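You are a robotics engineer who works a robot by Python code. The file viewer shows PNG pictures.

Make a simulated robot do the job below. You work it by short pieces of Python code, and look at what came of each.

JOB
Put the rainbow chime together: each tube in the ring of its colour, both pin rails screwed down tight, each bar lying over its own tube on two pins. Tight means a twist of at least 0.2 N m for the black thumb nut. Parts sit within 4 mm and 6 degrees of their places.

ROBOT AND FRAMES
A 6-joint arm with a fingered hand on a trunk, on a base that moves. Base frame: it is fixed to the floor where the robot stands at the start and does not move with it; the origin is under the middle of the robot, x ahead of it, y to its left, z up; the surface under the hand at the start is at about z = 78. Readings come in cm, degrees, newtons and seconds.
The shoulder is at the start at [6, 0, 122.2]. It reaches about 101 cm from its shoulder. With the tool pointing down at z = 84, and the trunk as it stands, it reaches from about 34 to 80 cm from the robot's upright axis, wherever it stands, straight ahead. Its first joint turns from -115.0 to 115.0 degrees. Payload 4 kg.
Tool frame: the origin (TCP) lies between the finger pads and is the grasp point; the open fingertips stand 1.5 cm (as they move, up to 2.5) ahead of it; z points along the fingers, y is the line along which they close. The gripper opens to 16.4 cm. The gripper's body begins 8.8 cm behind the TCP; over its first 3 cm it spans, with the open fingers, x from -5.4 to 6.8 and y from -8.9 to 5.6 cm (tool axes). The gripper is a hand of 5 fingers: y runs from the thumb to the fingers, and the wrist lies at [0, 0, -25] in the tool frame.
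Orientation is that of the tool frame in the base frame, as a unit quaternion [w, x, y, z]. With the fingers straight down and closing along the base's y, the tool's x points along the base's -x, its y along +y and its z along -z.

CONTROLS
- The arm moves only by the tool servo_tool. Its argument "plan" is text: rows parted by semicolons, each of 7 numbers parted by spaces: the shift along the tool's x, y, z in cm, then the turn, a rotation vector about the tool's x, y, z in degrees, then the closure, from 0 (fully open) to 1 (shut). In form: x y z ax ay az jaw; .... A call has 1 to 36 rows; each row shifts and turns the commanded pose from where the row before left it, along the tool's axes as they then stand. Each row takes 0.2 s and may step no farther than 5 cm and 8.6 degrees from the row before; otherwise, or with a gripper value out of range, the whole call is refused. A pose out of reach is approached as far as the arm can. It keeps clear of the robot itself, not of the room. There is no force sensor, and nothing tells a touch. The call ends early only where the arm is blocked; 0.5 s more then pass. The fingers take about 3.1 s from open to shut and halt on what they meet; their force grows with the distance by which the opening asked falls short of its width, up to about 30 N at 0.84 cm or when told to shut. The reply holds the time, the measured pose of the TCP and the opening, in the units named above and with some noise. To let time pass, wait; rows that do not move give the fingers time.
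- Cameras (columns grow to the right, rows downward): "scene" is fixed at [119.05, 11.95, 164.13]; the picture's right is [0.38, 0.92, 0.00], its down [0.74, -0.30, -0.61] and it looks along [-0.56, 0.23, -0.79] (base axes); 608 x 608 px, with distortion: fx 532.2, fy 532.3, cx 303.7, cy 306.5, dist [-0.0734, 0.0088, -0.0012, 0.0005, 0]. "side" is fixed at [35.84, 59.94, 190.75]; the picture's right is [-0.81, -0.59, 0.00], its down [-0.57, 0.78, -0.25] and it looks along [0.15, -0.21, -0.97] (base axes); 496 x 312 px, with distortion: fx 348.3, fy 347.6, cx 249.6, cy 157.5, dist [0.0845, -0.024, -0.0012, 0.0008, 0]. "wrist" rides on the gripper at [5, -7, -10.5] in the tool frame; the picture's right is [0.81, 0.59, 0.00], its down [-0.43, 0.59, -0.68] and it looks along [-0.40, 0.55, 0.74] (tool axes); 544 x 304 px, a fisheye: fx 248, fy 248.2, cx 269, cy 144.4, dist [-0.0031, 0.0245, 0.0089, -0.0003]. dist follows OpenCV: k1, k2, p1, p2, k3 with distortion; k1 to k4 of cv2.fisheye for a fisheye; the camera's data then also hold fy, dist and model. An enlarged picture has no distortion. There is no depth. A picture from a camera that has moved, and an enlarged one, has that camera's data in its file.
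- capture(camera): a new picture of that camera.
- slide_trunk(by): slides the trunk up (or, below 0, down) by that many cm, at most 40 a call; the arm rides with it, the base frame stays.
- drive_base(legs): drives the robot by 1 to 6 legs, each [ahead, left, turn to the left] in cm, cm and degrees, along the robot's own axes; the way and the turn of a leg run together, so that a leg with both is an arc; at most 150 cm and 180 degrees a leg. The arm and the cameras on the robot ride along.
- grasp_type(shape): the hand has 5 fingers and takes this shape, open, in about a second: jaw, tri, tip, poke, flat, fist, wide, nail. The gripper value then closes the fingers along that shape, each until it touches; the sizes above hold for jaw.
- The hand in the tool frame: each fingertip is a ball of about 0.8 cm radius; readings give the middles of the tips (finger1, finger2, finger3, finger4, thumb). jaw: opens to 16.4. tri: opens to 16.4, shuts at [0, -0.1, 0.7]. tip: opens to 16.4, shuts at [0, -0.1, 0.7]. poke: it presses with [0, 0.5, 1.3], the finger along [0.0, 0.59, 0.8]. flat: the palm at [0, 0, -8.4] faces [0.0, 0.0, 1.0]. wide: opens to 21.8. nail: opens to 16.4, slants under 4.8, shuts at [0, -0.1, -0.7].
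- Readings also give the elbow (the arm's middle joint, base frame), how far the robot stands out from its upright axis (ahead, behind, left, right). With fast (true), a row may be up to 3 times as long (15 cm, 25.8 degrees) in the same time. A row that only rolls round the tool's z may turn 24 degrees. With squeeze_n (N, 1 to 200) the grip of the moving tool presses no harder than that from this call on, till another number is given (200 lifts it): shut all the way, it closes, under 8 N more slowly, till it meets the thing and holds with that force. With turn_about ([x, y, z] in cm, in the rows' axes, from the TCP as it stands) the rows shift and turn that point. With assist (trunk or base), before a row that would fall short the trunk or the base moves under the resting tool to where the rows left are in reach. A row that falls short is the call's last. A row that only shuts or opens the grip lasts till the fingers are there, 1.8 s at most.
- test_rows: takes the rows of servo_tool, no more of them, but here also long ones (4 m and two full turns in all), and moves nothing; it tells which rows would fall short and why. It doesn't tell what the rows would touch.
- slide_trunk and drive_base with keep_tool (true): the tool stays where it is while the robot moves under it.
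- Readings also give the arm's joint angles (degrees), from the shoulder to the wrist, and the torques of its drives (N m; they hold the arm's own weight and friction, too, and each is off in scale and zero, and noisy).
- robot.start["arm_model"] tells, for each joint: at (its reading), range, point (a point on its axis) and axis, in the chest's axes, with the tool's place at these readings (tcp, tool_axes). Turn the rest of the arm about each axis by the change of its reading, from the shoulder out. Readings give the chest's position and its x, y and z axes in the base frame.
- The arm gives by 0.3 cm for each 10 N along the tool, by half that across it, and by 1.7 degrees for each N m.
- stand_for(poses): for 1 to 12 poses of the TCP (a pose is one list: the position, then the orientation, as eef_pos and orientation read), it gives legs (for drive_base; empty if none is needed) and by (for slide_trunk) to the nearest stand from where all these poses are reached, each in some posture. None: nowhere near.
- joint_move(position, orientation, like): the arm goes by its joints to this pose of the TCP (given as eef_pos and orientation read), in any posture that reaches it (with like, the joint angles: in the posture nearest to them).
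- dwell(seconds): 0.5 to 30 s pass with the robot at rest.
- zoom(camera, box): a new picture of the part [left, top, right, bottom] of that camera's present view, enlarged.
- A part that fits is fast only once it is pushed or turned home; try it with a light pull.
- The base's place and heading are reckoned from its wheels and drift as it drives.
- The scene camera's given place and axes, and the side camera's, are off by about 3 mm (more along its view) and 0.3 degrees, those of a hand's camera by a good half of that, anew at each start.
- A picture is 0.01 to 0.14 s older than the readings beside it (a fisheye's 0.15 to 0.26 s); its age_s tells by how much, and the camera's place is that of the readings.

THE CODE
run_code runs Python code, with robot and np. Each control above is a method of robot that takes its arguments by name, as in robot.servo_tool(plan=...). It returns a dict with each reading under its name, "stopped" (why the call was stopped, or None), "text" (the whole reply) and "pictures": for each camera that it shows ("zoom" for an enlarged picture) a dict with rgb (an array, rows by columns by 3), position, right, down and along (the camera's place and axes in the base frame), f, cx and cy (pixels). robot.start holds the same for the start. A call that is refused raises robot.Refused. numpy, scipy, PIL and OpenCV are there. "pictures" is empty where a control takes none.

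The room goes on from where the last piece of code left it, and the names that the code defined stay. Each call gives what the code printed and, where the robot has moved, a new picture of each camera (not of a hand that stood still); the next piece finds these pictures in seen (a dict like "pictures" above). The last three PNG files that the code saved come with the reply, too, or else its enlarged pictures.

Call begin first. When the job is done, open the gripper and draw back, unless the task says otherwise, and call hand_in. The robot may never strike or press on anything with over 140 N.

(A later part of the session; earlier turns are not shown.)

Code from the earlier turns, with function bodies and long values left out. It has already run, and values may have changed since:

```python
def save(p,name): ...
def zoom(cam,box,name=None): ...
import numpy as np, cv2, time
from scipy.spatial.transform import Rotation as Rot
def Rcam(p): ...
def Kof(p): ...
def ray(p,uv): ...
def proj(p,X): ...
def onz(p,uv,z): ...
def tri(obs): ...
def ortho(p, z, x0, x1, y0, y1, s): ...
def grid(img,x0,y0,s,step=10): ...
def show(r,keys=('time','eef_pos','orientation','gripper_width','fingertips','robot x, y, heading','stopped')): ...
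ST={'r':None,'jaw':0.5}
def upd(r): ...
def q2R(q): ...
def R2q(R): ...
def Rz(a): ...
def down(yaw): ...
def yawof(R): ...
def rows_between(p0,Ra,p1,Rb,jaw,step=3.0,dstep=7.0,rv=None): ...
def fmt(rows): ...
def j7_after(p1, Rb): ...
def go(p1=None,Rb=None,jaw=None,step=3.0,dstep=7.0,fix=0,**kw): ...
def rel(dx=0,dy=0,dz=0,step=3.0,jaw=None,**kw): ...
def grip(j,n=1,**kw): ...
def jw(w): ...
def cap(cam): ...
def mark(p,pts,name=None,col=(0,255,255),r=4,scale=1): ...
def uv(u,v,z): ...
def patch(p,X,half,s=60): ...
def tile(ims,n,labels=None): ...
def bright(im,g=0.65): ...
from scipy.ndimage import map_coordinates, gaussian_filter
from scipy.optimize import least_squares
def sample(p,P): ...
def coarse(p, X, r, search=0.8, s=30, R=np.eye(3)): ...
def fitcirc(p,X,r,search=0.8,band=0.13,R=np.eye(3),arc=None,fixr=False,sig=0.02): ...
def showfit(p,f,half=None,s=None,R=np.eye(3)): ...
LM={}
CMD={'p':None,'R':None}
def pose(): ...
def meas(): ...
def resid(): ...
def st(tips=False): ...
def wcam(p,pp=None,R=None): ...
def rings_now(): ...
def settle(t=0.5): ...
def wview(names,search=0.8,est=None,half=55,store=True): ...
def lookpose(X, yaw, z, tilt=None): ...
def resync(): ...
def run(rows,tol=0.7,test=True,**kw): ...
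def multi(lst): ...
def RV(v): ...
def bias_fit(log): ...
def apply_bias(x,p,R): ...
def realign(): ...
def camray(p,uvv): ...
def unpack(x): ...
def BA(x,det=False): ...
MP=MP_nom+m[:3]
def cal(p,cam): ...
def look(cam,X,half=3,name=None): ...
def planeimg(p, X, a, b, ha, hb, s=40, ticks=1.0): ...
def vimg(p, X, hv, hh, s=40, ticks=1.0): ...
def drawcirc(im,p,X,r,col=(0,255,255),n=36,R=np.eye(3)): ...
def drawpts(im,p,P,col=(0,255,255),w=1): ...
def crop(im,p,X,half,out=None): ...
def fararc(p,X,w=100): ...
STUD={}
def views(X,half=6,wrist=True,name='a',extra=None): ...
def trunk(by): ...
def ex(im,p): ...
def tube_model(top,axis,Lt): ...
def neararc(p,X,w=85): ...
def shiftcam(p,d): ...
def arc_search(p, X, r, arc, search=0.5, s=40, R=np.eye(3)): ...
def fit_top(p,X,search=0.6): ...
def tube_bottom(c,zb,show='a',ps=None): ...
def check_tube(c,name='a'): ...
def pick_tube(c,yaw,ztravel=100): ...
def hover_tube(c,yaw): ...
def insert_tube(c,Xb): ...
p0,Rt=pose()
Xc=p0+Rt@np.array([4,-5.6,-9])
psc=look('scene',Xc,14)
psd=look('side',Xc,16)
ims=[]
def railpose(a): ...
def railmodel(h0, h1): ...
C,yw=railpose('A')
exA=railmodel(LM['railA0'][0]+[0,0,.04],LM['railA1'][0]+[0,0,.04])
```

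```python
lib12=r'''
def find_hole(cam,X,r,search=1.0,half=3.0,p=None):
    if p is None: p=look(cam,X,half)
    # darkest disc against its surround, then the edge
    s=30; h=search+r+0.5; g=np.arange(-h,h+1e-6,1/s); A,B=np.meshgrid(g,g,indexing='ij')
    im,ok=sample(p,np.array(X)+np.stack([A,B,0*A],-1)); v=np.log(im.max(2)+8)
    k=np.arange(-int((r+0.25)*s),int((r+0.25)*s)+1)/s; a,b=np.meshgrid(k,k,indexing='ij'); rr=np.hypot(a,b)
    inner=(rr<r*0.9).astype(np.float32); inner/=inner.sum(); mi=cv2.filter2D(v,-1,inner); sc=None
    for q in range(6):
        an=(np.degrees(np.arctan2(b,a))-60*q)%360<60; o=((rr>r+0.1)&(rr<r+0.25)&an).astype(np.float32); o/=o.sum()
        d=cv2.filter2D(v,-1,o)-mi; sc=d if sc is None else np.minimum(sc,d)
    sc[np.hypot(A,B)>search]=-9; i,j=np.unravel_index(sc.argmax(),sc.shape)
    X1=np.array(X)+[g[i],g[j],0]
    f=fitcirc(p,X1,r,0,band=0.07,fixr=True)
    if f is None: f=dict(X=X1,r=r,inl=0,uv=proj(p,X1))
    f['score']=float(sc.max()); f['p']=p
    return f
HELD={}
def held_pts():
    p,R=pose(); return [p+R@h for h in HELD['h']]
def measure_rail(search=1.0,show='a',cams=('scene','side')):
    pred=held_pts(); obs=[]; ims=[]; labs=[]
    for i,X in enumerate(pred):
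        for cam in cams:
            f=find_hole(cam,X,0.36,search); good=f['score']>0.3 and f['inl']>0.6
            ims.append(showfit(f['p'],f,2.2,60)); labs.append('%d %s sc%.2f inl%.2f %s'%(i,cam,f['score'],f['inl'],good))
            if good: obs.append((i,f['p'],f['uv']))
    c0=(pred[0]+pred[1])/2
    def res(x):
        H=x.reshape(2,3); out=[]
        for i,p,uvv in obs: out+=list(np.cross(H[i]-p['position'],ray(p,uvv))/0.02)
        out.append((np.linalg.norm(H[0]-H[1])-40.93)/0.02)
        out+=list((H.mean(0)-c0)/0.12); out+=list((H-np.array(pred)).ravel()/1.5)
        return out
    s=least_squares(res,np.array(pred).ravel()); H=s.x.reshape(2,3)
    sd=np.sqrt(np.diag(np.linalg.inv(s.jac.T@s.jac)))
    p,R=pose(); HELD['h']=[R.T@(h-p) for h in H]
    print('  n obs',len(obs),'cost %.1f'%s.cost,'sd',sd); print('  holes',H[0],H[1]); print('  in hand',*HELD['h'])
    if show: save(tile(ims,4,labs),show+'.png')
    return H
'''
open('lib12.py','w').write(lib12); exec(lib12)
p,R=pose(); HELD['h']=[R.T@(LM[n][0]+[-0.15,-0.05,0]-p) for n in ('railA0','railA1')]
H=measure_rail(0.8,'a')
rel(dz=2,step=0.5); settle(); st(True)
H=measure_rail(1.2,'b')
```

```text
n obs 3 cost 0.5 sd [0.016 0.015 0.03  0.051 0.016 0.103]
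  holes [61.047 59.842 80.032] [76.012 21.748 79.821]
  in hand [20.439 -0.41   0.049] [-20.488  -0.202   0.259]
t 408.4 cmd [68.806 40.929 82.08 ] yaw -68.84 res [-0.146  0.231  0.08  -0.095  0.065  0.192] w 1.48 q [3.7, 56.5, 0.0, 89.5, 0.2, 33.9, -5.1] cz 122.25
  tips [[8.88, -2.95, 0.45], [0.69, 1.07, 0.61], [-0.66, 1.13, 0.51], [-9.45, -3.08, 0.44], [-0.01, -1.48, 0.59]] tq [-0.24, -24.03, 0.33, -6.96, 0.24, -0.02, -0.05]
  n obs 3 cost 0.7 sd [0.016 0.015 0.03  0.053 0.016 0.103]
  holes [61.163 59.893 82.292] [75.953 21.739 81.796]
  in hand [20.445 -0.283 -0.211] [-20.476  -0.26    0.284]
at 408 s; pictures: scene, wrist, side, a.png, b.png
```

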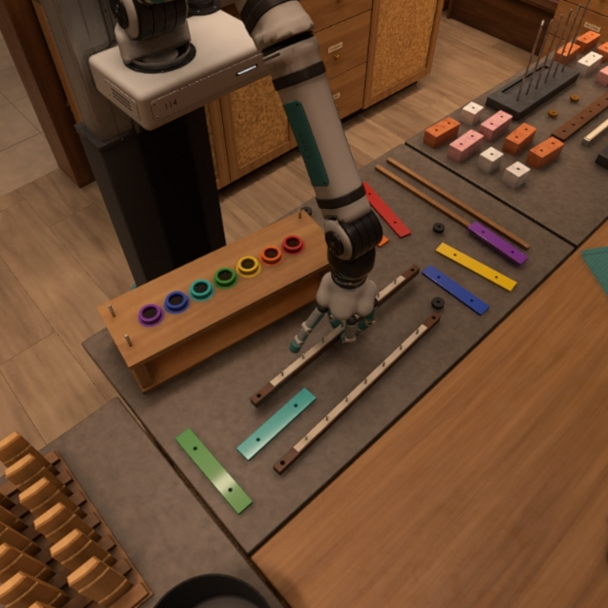

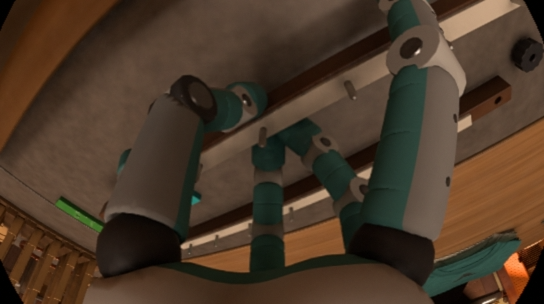

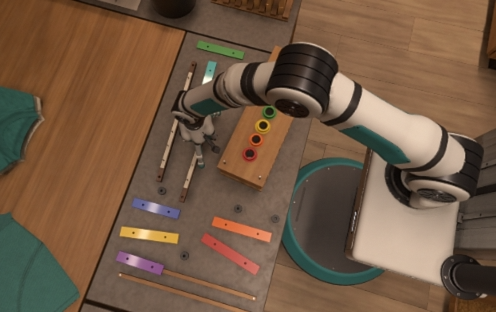

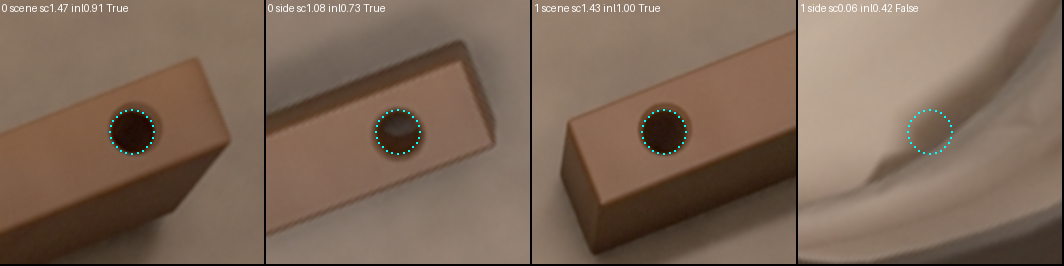

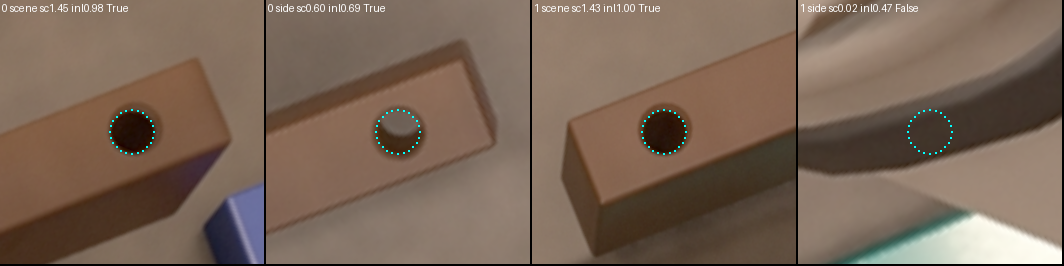

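```python
lib13=r'''
def rigid_two(A0,A1,B0,B1):
    # smallest turn that takes the segment A onto B
    a=(A0-A1)/np.linalg.norm(A0-A1); b=(B0-B1)/np.linalg.norm(B0-B1)
    # yaw first, then pitch
    dy=np.degrees(np.arctan2(b[1],b[0])-np.arctan2(a[1],a[0])); dy=(dy+180)%360-180
    R1=Rz(dy); a1=R1@a; v=np.cross(a1,b); R2=Rot.from_rotvec(v).as_matrix()
    return R2@R1
def held_goal(B0,B1,roll=0):
    A0,A1=held_pts()[:2]; dR=rigid_two(A0,A1,B0,B1); p,R=pose()
    if roll: dR=Rot.from_rotvec(np.radians(roll)*(B0-B1)/np.linalg.norm(B0-B1)).as_matrix()@dR
    return (B0+B1)/2+dR@(p-(A0+A1)/2),dR@R
'''
open('lib13.py','w').write(lib13); exec(lib13)
rel(dz=15,step=1.5)
SA,SB=STUD['RN'],STUD['PN']
p1,R1=held_goal(SA+[0,0,5.3],SB+[0,0,5.3]); print(p1,yawof(R1),R1[:,2])
go(p1,R1,step=1.5,dstep=3); rel(dz=-2.5,step=0.8); settle(1.0); st(True)
H=measure_rail(1.0,'b'); print('to studs',H[0]-SA,H[1]-SB)
ex=railmodel(H[0]+[0,0,.04],H[1]+[0,0,.04])
ps=views(H[0]*0.85+H[1]*0.15,7,extra=ex,wrist=False,name='a')
ps=views(H[0]*0.5+H[1]*0.5,6,extra=ex,name='c')
```

```text
[50.077 22.332 96.764] -75.19501964509278 [ 0.003 -0.01  -1.   ]
t 417.3 cmd [50.077 22.332 94.264] yaw -75.20 res [0.063 0.178 0.156 0.253 0.112 0.219] w 1.42 q [23.6, 19.8, 0.0, 134.7, -0.6, 25.3, -18.0] cz 122.28
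  tips [[8.88, -2.95, 0.45], [0.9, 1.15, 0.58], [-0.93, 1.09, 0.56], [-9.35, -2.91, 0.31], [-0.01, -1.48, 0.59]] tq [-0.13, -14.58, 0.59, -5.47, 0.21, 0.03, -0.11]
  n obs 2 cost 0.4 sd [0.053 0.02  0.053 0.149 0.033 0.165]
  holes [44.633 41.994 94.558] [55.155  2.446 93.77 ]
  in hand [20.395 -0.239 -0.506] [-20.517  -0.172   0.707]
to studs [ 0.055 -0.038  3.095] [ 0.095 -0.017  2.378]
at 417 s; pictures: scene, wrist, side, b.png, a.png, c.png
```

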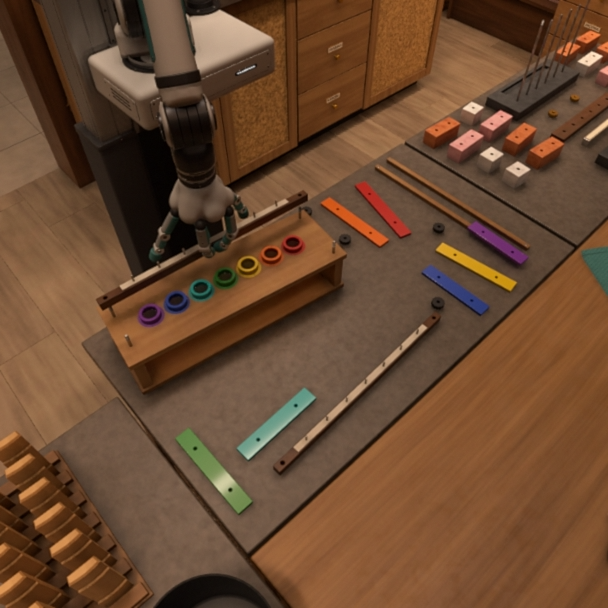

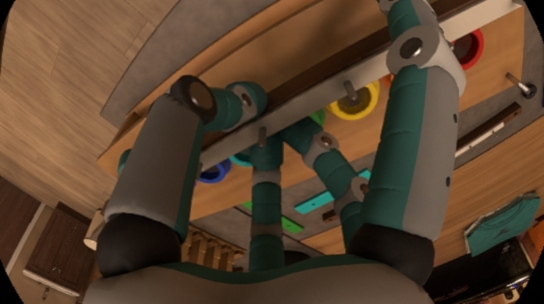

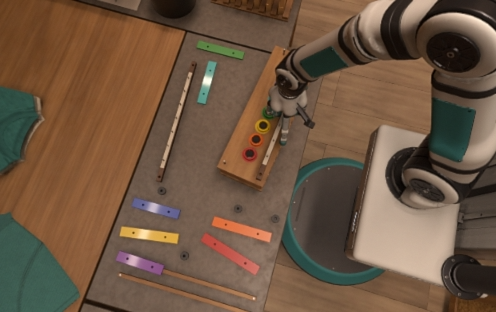

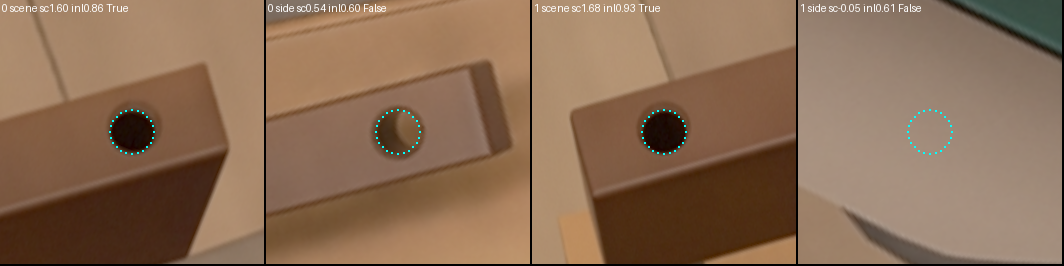

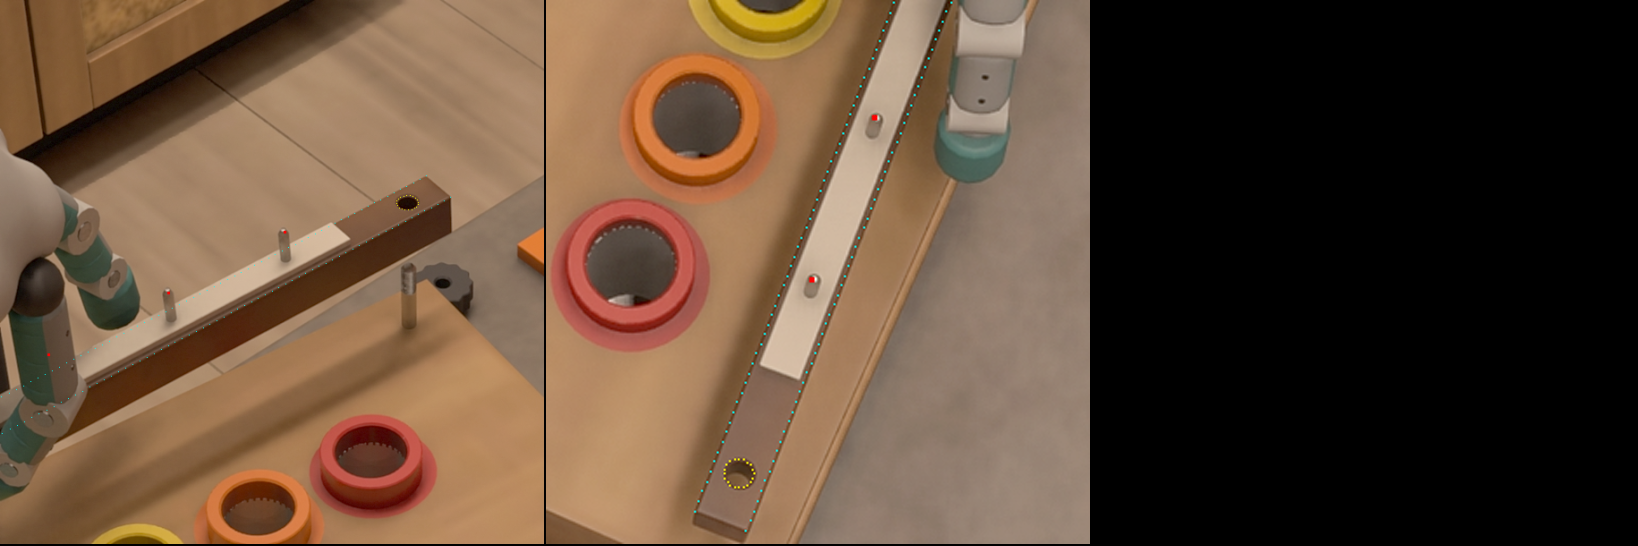

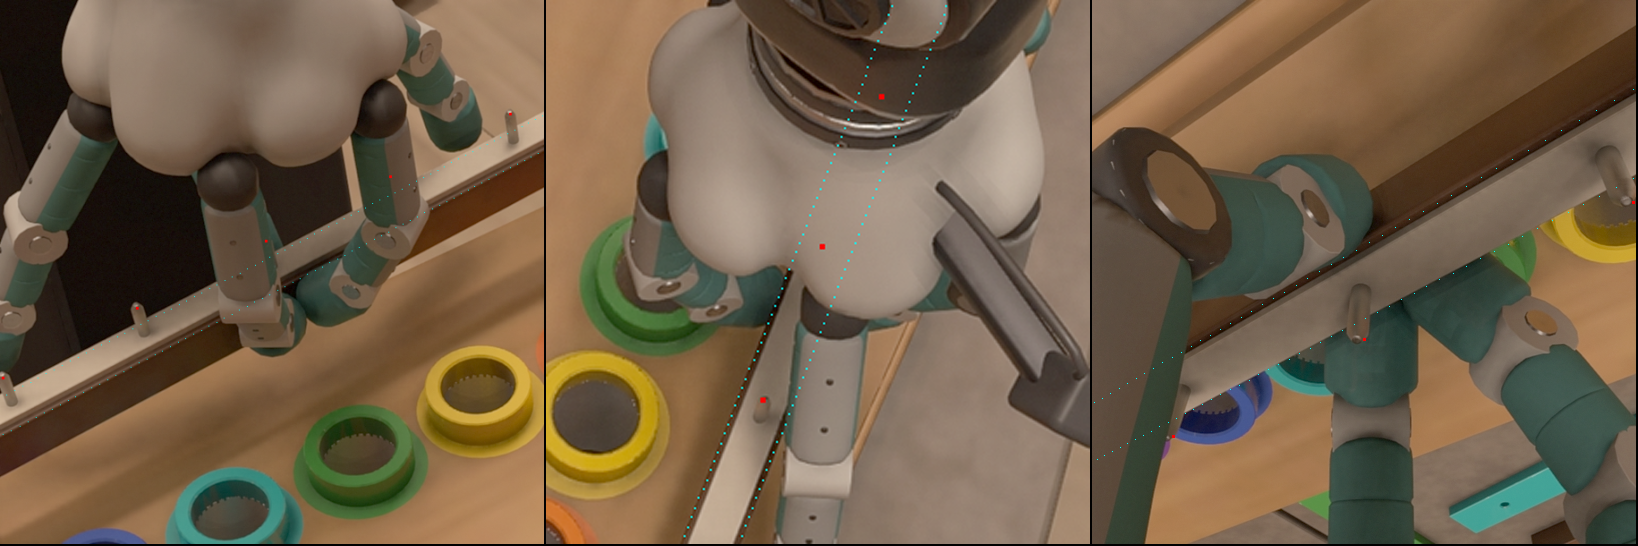

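```python
lib14=r'''
def felt_obs(H,ts=(6,12),half=7):
    d=(H[0]-H[1])/np.linalg.norm(H[0]-H[1]); n=np.cross(d,[0,0,1.]); n/=np.linalg.norm(n); c=(H[0]+H[1])/2+[0,0,0.34]; out=[]; ws=[]
    for t0 in ts:
        p=look('side',c+d*t0,half*1.6)
        for t in np.arange(max(-17,t0-half+0.5),min(17,t0+half-0.4),0.5):
            if abs((t+2.5)%5-2.5)<1.2: continue
            g=np.arange(-1.3,1.3,0.01); P=c+d*(t+np.array([-.15,0,.15]))[:,None,None]+n*g[None,:,None]
            im,ok=sample(p,P)
            if not ok.all(): continue
            v=im.mean((0,2)); dv=gaussian_filter(v,3,order=1); i=dv.argmax(); j=dv.argmin(); w=g[j]-g[i]
            if 1.1<w<1.35 and dv[i]>1.0 and -dv[j]>1.0:
                out.append((p,proj(p,c+d*t+n*(g[i]+g[j])/2),t,(g[i]+g[j])/2)); ws.append(w)
    return out
def measure_rail(search=1.0,show='a',ts=(10,-3)):
    pred=held_pts(); obs=[]; ims=[]; labs=[]
    for i,X in enumerate(pred):
        for cam in ('scene','side'):
            f=find_hole(cam,X,0.36,search); good=f['score']>0.3 and f['inl']>0.5
            ims.append(showfit(f['p'],f,2.2,60)); labs.append('%d %s sc%.2f inl%.2f %s'%(i,cam,f['score'],f['inl'],good))
            if good: obs.append((i,f['p'],f['uv'],0.02 if cam=='scene' else 0.04))
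    c0=(pred[0]+pred[1])/2; fo=[]
    def res(x):
        H=x.reshape(2,3); out=[]
        for i,p,uvv,sg in obs: out+=list(np.cross(H[i]-p['position'],ray(p,uvv))/sg)
        d=(H[0]-H[1])/np.linalg.norm(H[0]-H[1]); c=H.mean(0)+[0,0,0.34]
        for p,r_ in fo:
            m=np.cross(d,r_); out.append((c-p['position'])@m/np.linalg.norm(m)/0.04)
        out.append((np.linalg.norm(H[0]-H[1])-40.93)/0.02)
        out+=list((H.mean(0)-c0)/0.15); out+=list((H-np.array(pred)).ravel()/1.5)
        return out
    s=least_squares(res,np.array(pred).ravel()); H=s.x.reshape(2,3)
    F=felt_obs(H,ts); fo=[(p,ray(p,u)) for p,u,t,o in F]
    s=least_squares(res,H.ravel(),loss='soft_l1'); H=s.x.reshape(2,3)
    sd=np.sqrt(np.diag(np.linalg.inv(s.jac.T@s.jac)))
    p,R=pose(); HELD['h']=[R.T@(h-p) for h in H]
    print('  n obs',len(obs),len(fo),'t range',[F[k][2] for k in (np.argmin([f[2] for f in F]),np.argmax([f[2] for f in F]))] if F else None,'cost %.1f'%s.cost,'sd',sd); print('  in hand',*HELD['h'])
    if show: save(tile(ims,4,labs),show+'.png')
    return H
'''
open('lib14.py','w').write(lib14); exec(lib14)
H=measure_rail(0.6,None); print('to studs',H[0]-SA,H[1]-SB)
p1,R1=held_goal(SA+[0,0,2.05],SB+[0,0,2.05]); print(p1,yawof(R1),R1[:,2])
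go(p1,R1,step=0.3,dstep=0.5); settle(1.0); st(True)
H=measure_rail(0.6,'b'); print('to studs',H[0]-SA,H[1]-SB)
def ends(name='a',zz=0):
    save(tile([bright(look('scene',S+[0,0,zz],3.5)['rgb'])[104:504,104:504] for S in (SA,SB)],2),name+'.png')
ends()
```

```text
n obs 3 12 t range [np.float64(-7.5), np.float64(16.5)] cost 5.0 sd [0.025 0.019 0.034 0.077 0.024 0.089]
  in hand [20.406 -0.279 -0.465] [-20.519  -0.125   0.642]
to studs [ 0.014 -0.038  3.054] [ 0.142 -0.006  2.443]
[49.999 22.355 93.565] -75.38016861492463 [ 0.006 -0.024 -1.   ]
t 419.4 cmd [49.999 22.356 93.565] yaw -75.38 res [ 0.111  0.104 -0.035  0.387 -0.001  0.335] w 1.45 q [23.0, 20.9, 0.0, 134.9, -2.3, 23.8, -15.8] cz 122.28
  tips [[8.88, -2.95, 0.45], [0.9, 1.15, 0.58], [-0.93, 1.09, 0.56], [-9.35, -2.91, 0.31], [-0.01, -1.48, 0.59]] tq [-0.19, -14.42, 0.57, -5.61, 0.19, -0.03, -0.02]
  n obs 3 11 t range [np.float64(6.5), np.float64(16.5)] cost 0.3 sd [0.023 0.016 0.032 0.069 0.023 0.081]
  in hand [20.447 -0.255 -0.441] [-20.469  -0.088   0.716]
to studs [0.013 0.05  2.025] [0.024 0.053 1.975]
at 419 s; pictures: scene, wrist, side, b.png, a.png
```

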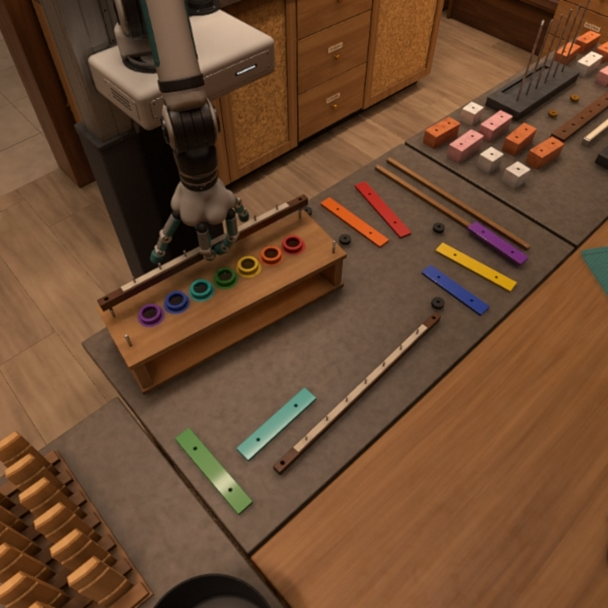

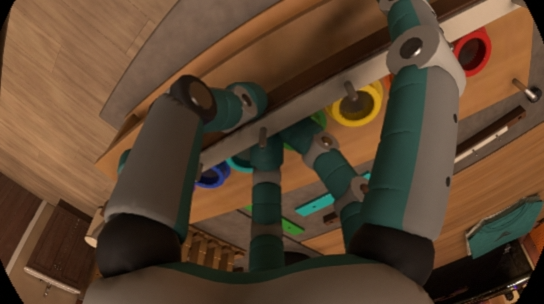

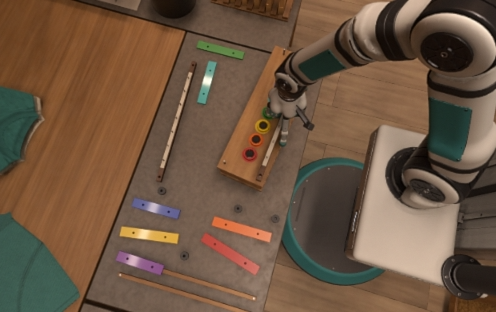

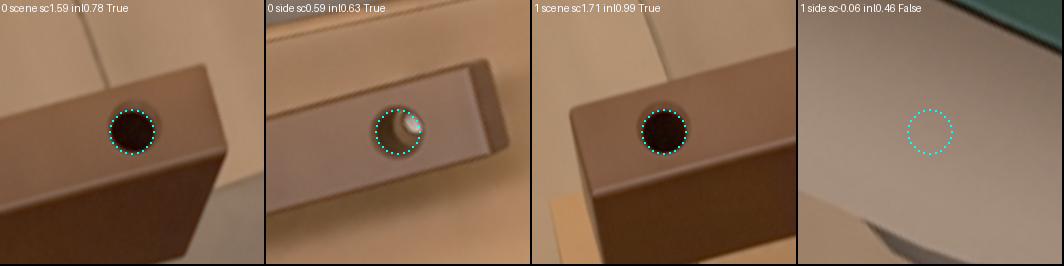

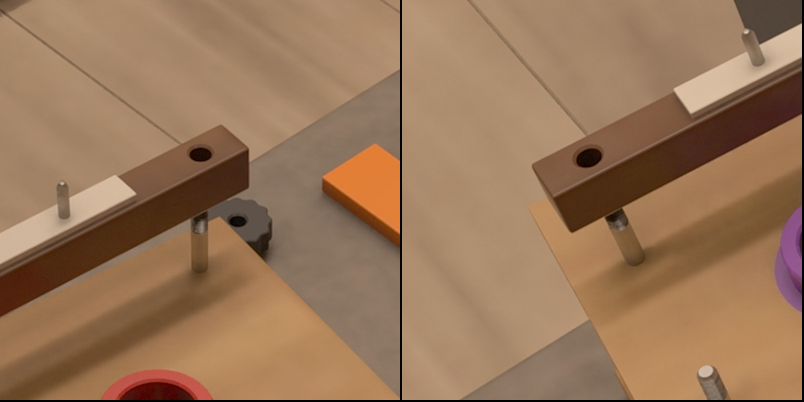

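```python
rel(-0.02,-0.04,-0.15); rel(dz=-0.9,step=0.15); settle(); st(True)
H=measure_rail(0.8,'b'); print('to studs',H[0]-SA,H[1]-SB)
ends()
```

```text
t 422.2 cmd [49.979 22.316 92.515] yaw -75.38 res [ 0.091  0.064  0.015  0.387 -0.001  0.335] w 1.45 q [23.2, 22.7, 0.0, 134.7, -2.4, 22.2, -15.9] cz 122.28
  tips [[8.88, -2.95, 0.45], [0.9, 1.15, 0.58], [-0.93, 1.09, 0.56], [-9.35, -2.91, 0.31], [-0.01, -1.48, 0.59]] tq [-0.27, -15.6, 0.38, -5.13, 0.2, -0.02, -0.09]
  n obs 2 11 t range [np.float64(6.5), np.float64(16.5)] cost 0.4 sd [0.028 0.018 0.037 0.079 0.026 0.093]
  in hand [20.345 -0.286 -0.366] [-20.574  -0.078   0.739]
to studs [-0.012 -0.099  0.903] [ 0.041 -0.086  0.904]
at 422 s; pictures: scene, wrist, side, b.png, a.png
```

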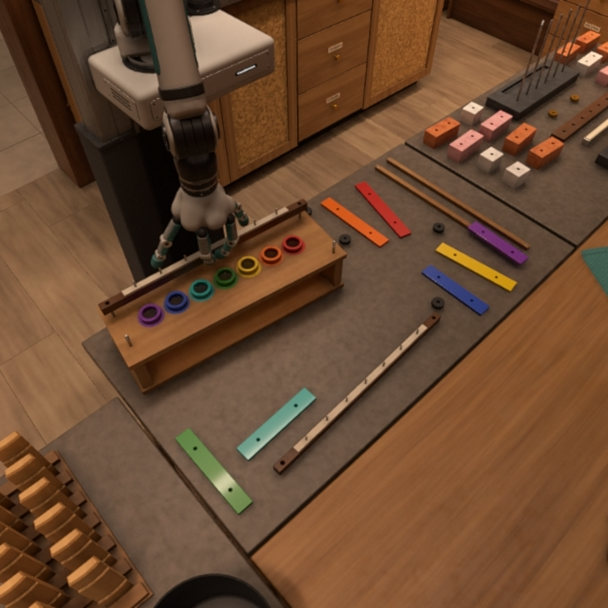

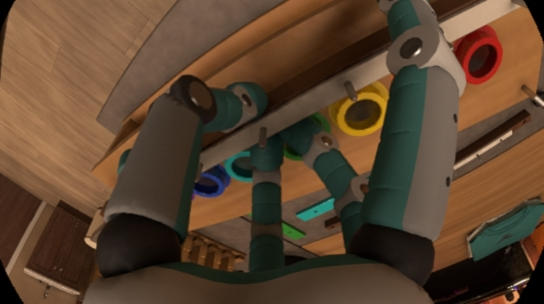

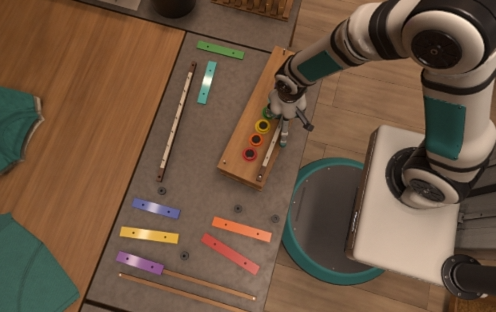

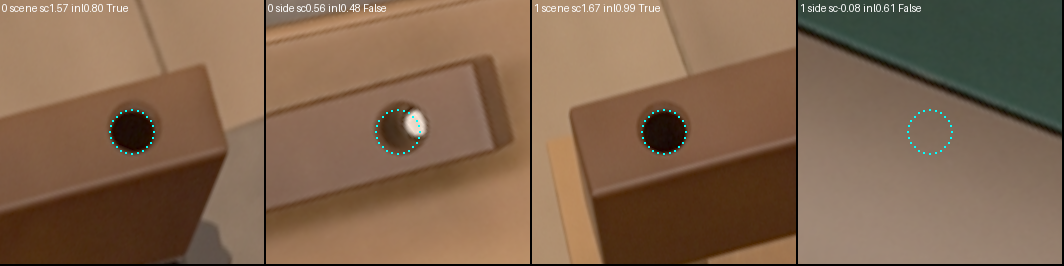

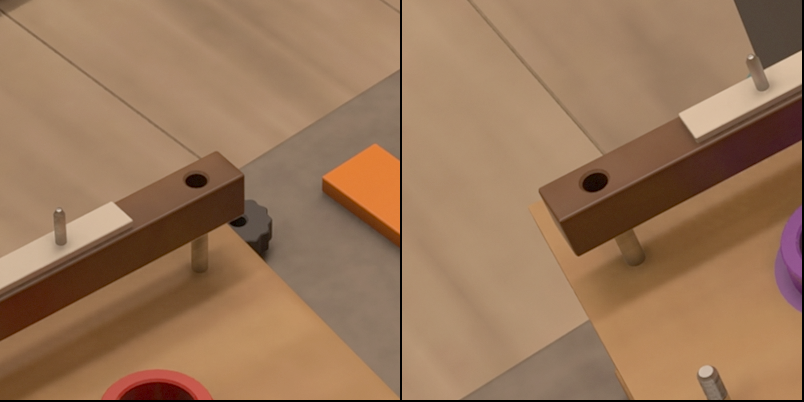

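```python
rel(0,0.05,-1.6,step=0.25); st(True); rel(dz=-0.6,step=0.15); settle(); st(True)
ends('b',-1)
ps=views((SA+SB)/2-[0,0,1.5],5,name='a')
```

```text
t 424.0 cmd [49.979 22.366 90.915] yaw -75.38 res [ 0.011 -0.006 -0.115  0.387 -0.001  0.335] w 1.45 q [23.2, 25.4, 0.0, 134.3, -2.7, 19.9, -15.5] cz 122.28
  tips [[8.88, -2.95, 0.45], [0.9, 1.15, 0.58], [-0.93, 1.09, 0.56], [-9.35, -2.91, 0.31], [-0.01, -1.48, 0.59]] tq [0.19, -15.74, 0.7, -4.65, 0.15, -0.03, -0.03]
t 425.6 cmd [49.979 22.366 90.315] yaw -75.38 res [-0.059  0.084 -0.005  0.387 -0.001  0.335] w 1.45 q [23.1, 26.3, 0.0, 134.2, -2.8, 19.1, -15.4] cz 122.28
  tips [[8.88, -2.95, 0.45], [0.9, 1.15, 0.58], [-0.93, 1.09, 0.56], [-9.35, -2.91, 0.31], [-0.01, -1.48, 0.59]] tq [-0.54, -15.75, 0.76, -4.69, 0.21, 0.0, -0.03]
at 426 s; pictures: scene, wrist, side, b.png, a.png
```

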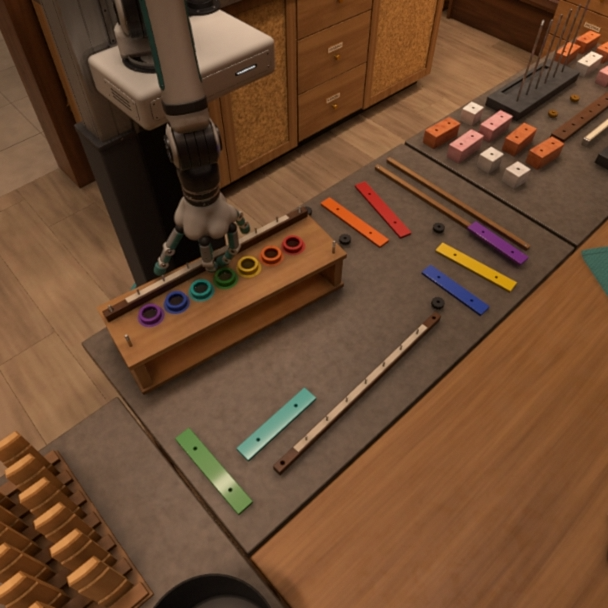

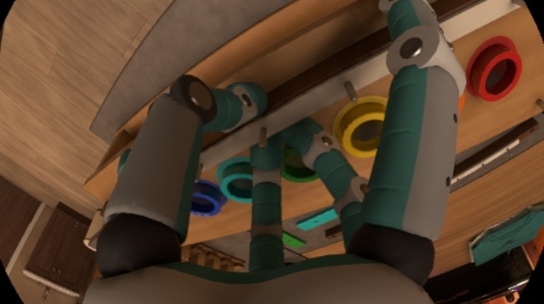

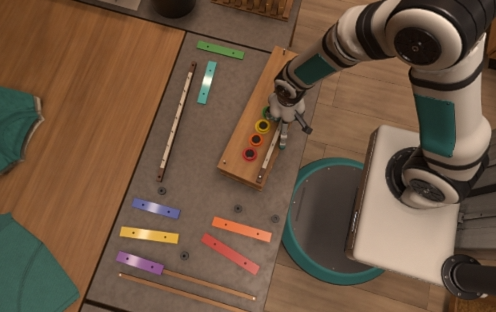

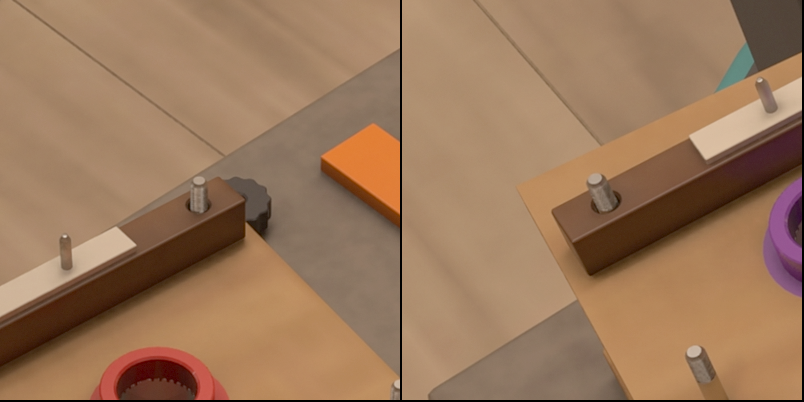

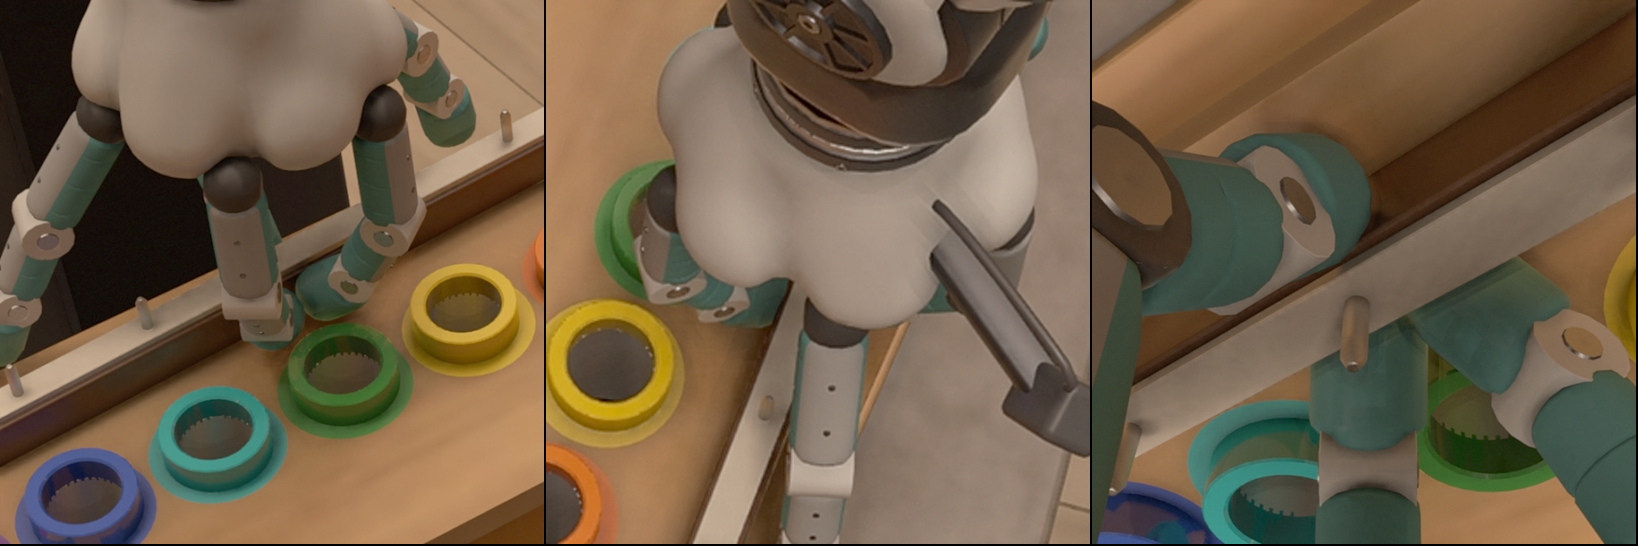

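```python
rel(dz=-0.12); grip(jw(2.4)); rel(dz=3,step=0.8); rel(dz=8); settle(); st(True)
ends('b',-1)
C,yw=railpose('B'); yw+=180; print(C,yw,j7_after(np.r_[C[:2],80],down(yw)))
go([70,36,102],-150,jaw=jw(3.5)); go([C[0],C[1],95],yw+8); go([C[0],C[1],84.5],yw,step=2); settle()
exB=railmodel(LM['railB0'][0]+[0,0,.04],LM['railB1'][0]+[0,0,.04])
ps=views(C,7,extra=exB); st()
```

```text
t 430.4 cmd [ 49.98   22.366 101.195] yaw -75.38 res [-0.14  -0.046 -0.005  0.387 -0.001  0.335] w 2.29 q [23.2, 8.8, 0.0, 135.2, -1.6, 35.6, -16.8] cz 122.28
  tips [[11.19, -3.69, -1.0], [1.28, 1.66, 0.73], [-1.29, 1.64, 0.67], [-11.36, -3.51, -1.04], [0.01, -1.97, 0.71]] tq [-0.19, -11.85, 0.48, -6.89, 0.2, -0.04, -0.05]
[79.884 40.275 79.854] 113.04999817392917 170.1521382452559
t 438.2 cmd [79.884 40.275 84.5  ] yaw 113.05 res [-0.144 -0.055 -0.12  -0.002  0.413  0.364] w 3.43 q [6.9, 67.9, 0.0, 61.2, 0.1, 51.0, 169.7] cz 122.32
at 438 s; pictures: scene, wrist, side, b.png, a.png
```

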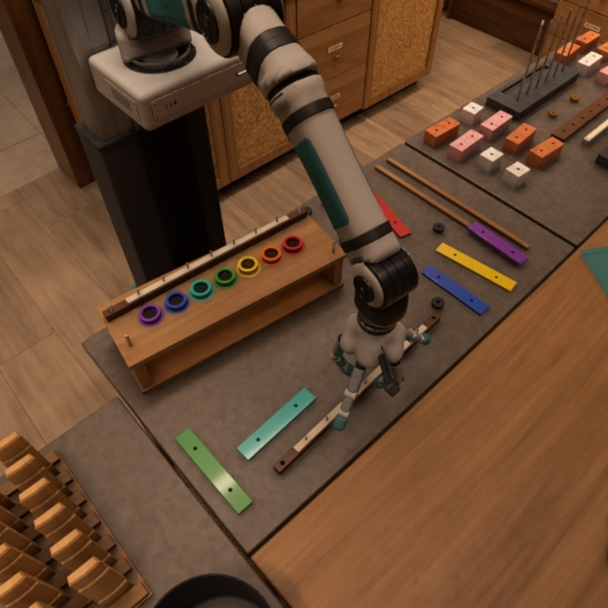

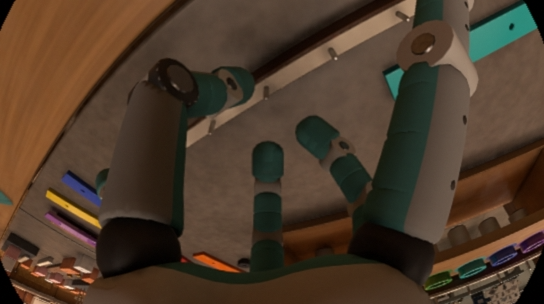

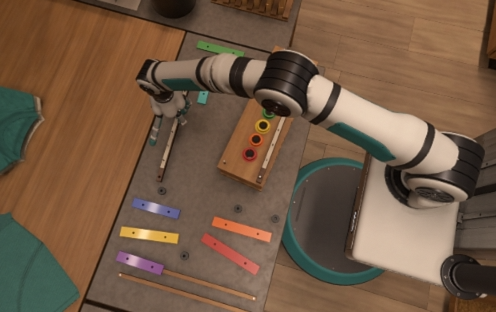

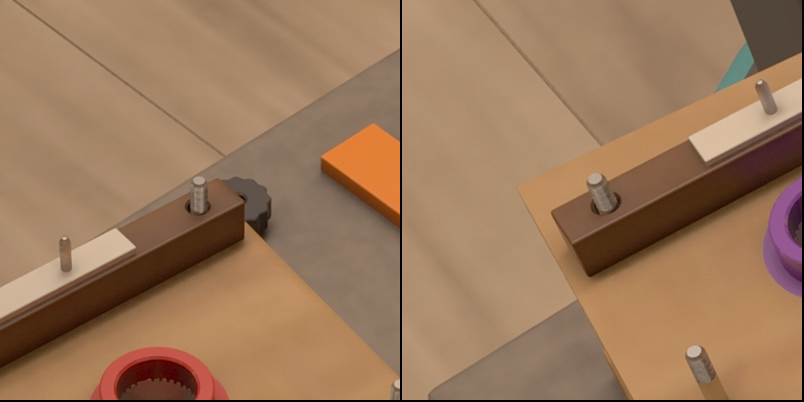

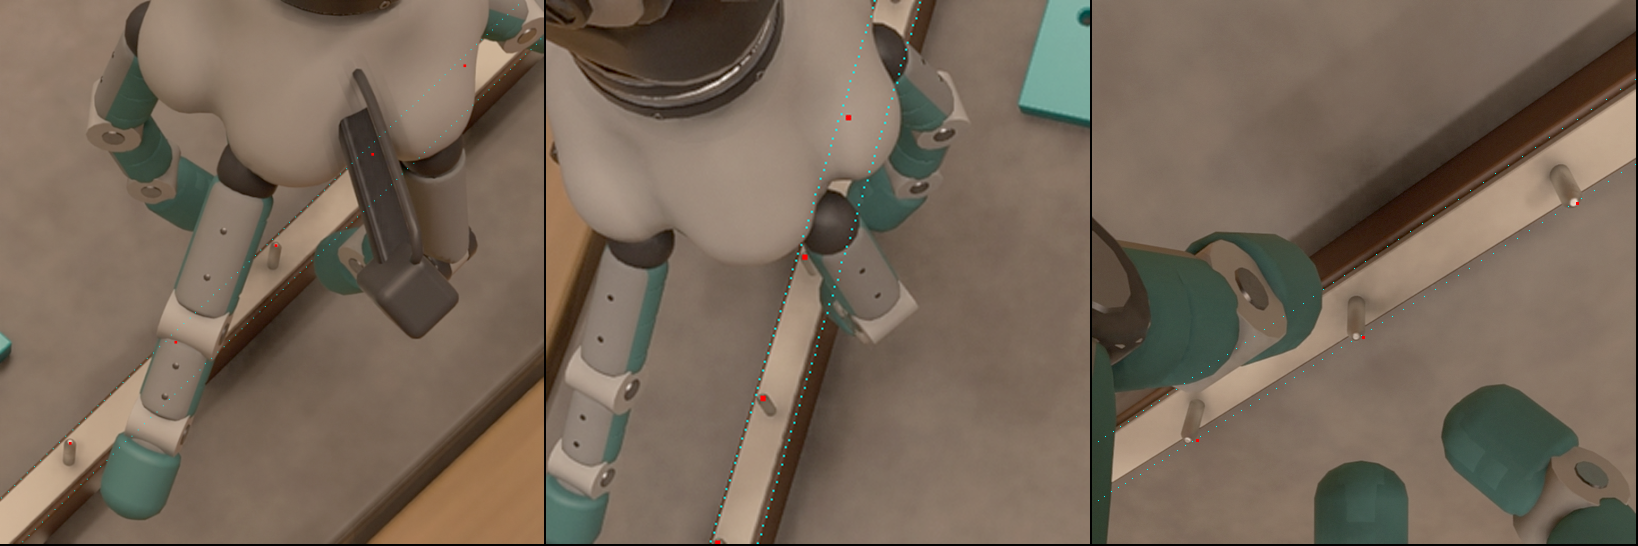

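```python
p,R=pose(); off=R@np.array([-0.12,0.05,0])
go([C[0]+off[0],C[1]+off[1],80.1],step=1); settle()
grip(jw(2.3),squeeze_n=20); grip(1.0,2); st(True)
p,R=pose(); HELD['h']=[R.T@(LM[n][0]-p) for n in ('railB0','railB1')]
rel(dz=2,step=0.5); settle(); st(True)
H=measure_rail(1.0,'b',ts=(10,))
```

```text
t 442.0 cmd [79.791 40.366 80.1  ] yaw 113.05 res [-0.021 -0.006 -0.14  -0.002  0.413  0.364] w 2.25 q [6.8, 73.1, 0.0, 57.9, 0.1, 49.1, 169.8] cz 122.32
  tips [[10.05, -3.26, 0.04], [0.68, 1.25, 0.42], [-0.61, 1.18, 0.42], [-9.94, -3.29, 0.04], [-0.06, -1.48, 0.38]] tq [-0.29, -28.63, 0.29, -8.31, 0.19, -0.16, -0.07]
t 443.8 cmd [79.791 40.366 82.1  ] yaw 113.05 res [-0.041 -0.056 -0.01  -0.002  0.413  0.364] w 2.25 q [6.8, 70.5, 0.0, 59.7, 0.1, 49.9, 169.8] cz 122.32
  tips [[10.05, -3.26, 0.04], [0.73, 1.08, 0.42], [-0.65, 1.1, 0.36], [-9.01, -2.89, 0.49], [-0.06, -1.48, 0.38]] tq [-0.41, -28.01, 0.49, -8.67, 0.15, -0.03, -0.03]
  n obs 4 12 t range [np.float64(3.5), np.float64(16.5)] cost 0.4 sd [0.014 0.019 0.032 0.02  0.017 0.049]
  in hand [-20.306   0.052   0.067] [20.62  -0.275  0.339]
at 444 s; pictures: scene, wrist, side, b.png
```

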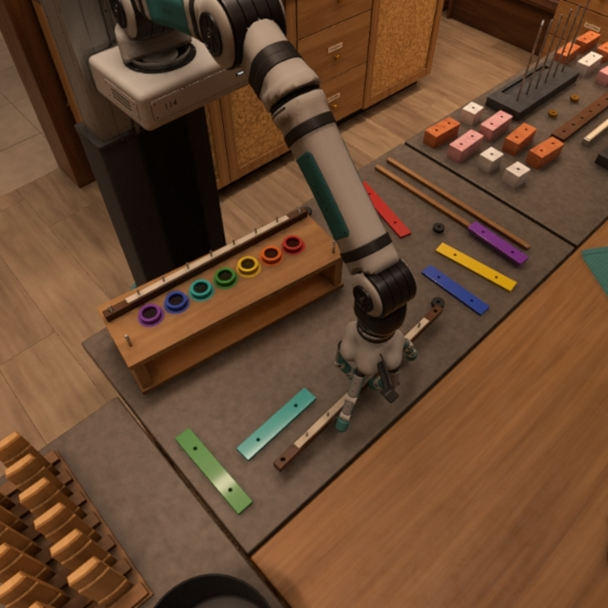

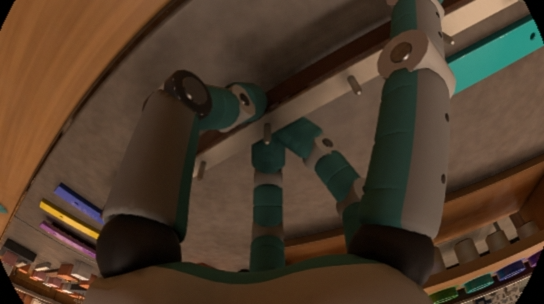

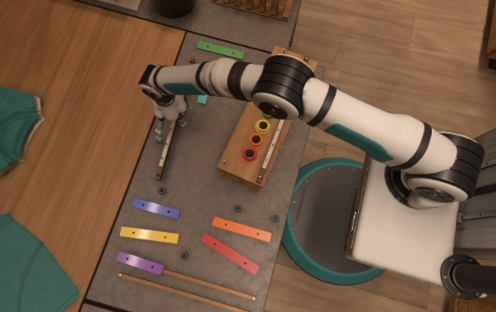

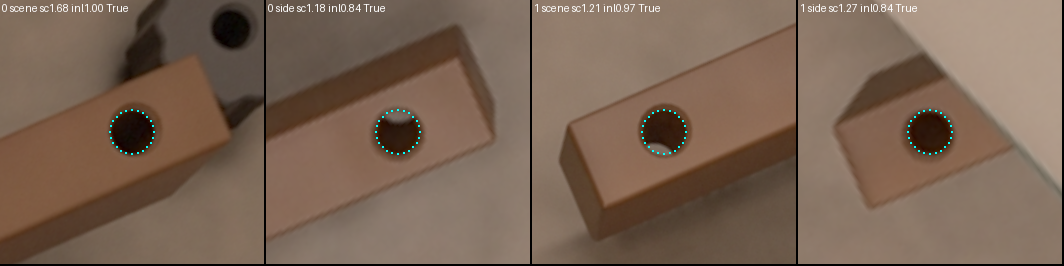

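```python
go([79.3,40.2,97],yawof(CMD['R'])+2,step=1.5)
SA,SB=STUD['RF'],STUD['PF']
p1,R1=held_goal(SA+[0,0,5.3],SB+[0,0,5.3]); print(p1,yawof(R1),R1[:,2],j7_after(p1,R1))
go(p1,Rz(1.5)@R1,step=1.5,dstep=3); go(p1-[0,0,2.5],R1,step=0.8); settle(1.0); st(True)
H=measure_rail(1.0,'b'); print('to studs',H[0]-SA,H[1]-SB)
ex=railmodel(H[0]+[0,0,.04],H[1]+[0,0,.04])
ps=views(H[0]*0.85+H[1]*0.15,7,extra=ex,wrist=False,name='a')
```

```text
[58.955 24.347 96.926] 98.65341435366597 [ 0.001 -0.005 -1.   ] 170.87689871216304
Traceback (most recent call last):
  File "code57", line 5, in <module>
    go(p1,Rz(1.5)@R1,step=1.5,dstep=3); go(p1-[0,0,2.5],R1,step=0.8); settle(1.0); st(True)
                                        ~~^^^^^^^^^^^^^^^^^^^^^^^^^^
RuntimeError: last joint would be 171
at 450 s; pictures: scene, wrist, side
```

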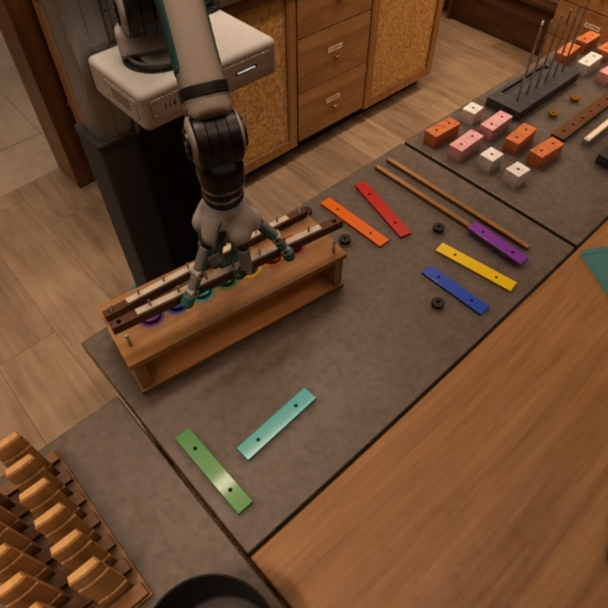

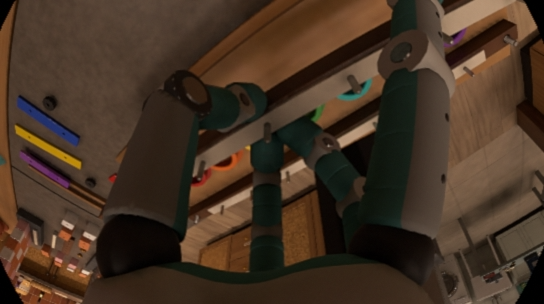

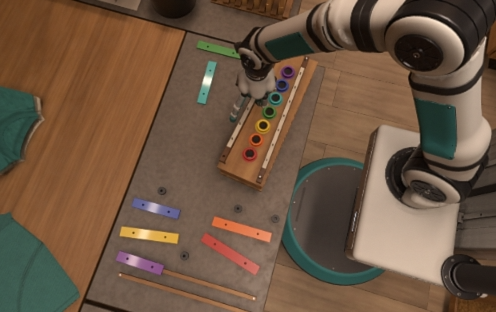

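```python
st()
def go2(p1,R1,step=0.8,dstep=1.0,jaw=None,**kw):
    p0,Ra=pose(); return run(rows_between(p0,Ra,np.array(p1,float),R1,ST['jaw'] if jaw is None else jaw,step,dstep),**kw)
go2(p1-[0,0,2.5],R1); settle(1.0); st(True)
H=measure_rail(1.0,'b'); print('to studs',H[0]-SA,H[1]-SB)
ex=railmodel(H[0]+[0,0,.04],H[1]+[0,0,.04])
ps=views(H[0]*0.85+H[1]*0.15,7,extra=ex,wrist=False,name='a')
```

```text
t 450.3 cmd [58.955 24.347 96.926] yaw 100.15 res [ 0.115 -0.127 -0.146  0.059 -0.045  0.397] w 2.2 q [20.5, 25.5, 0.0, 118.9, -0.5, 35.4, 169.4] cz 122.27
t 452.7 cmd [58.955 24.347 94.426] yaw 98.65 res [ 0.055 -0.157  0.024  0.383 -0.026  0.268] w 2.19 q [20.7, 28.5, 0.0, 118.9, 0.1, 32.5, 170.4] cz 122.27
  tips [[10.05, -3.26, 0.04], [0.73, 1.08, 0.42], [-0.79, 1.14, 0.36], [-8.88, -2.81, 0.49], [-0.06, -1.48, 0.38]] tq [-0.33, -18.15, 0.36, -6.72, 0.19, -0.13, -0.02]
  n obs 3 17 t range [np.float64(1.5), np.float64(16.5)] cost 1.3 sd [0.02  0.017 0.031 0.041 0.018 0.056]
  in hand [-20.182  -0.348   0.023] [20.746 -0.173  0.631]
to studs [ 0.415 -0.066  2.844] [-0.082 -0.137  2.509]
at 453 s; pictures: scene, wrist, side, b.png, a.png
```

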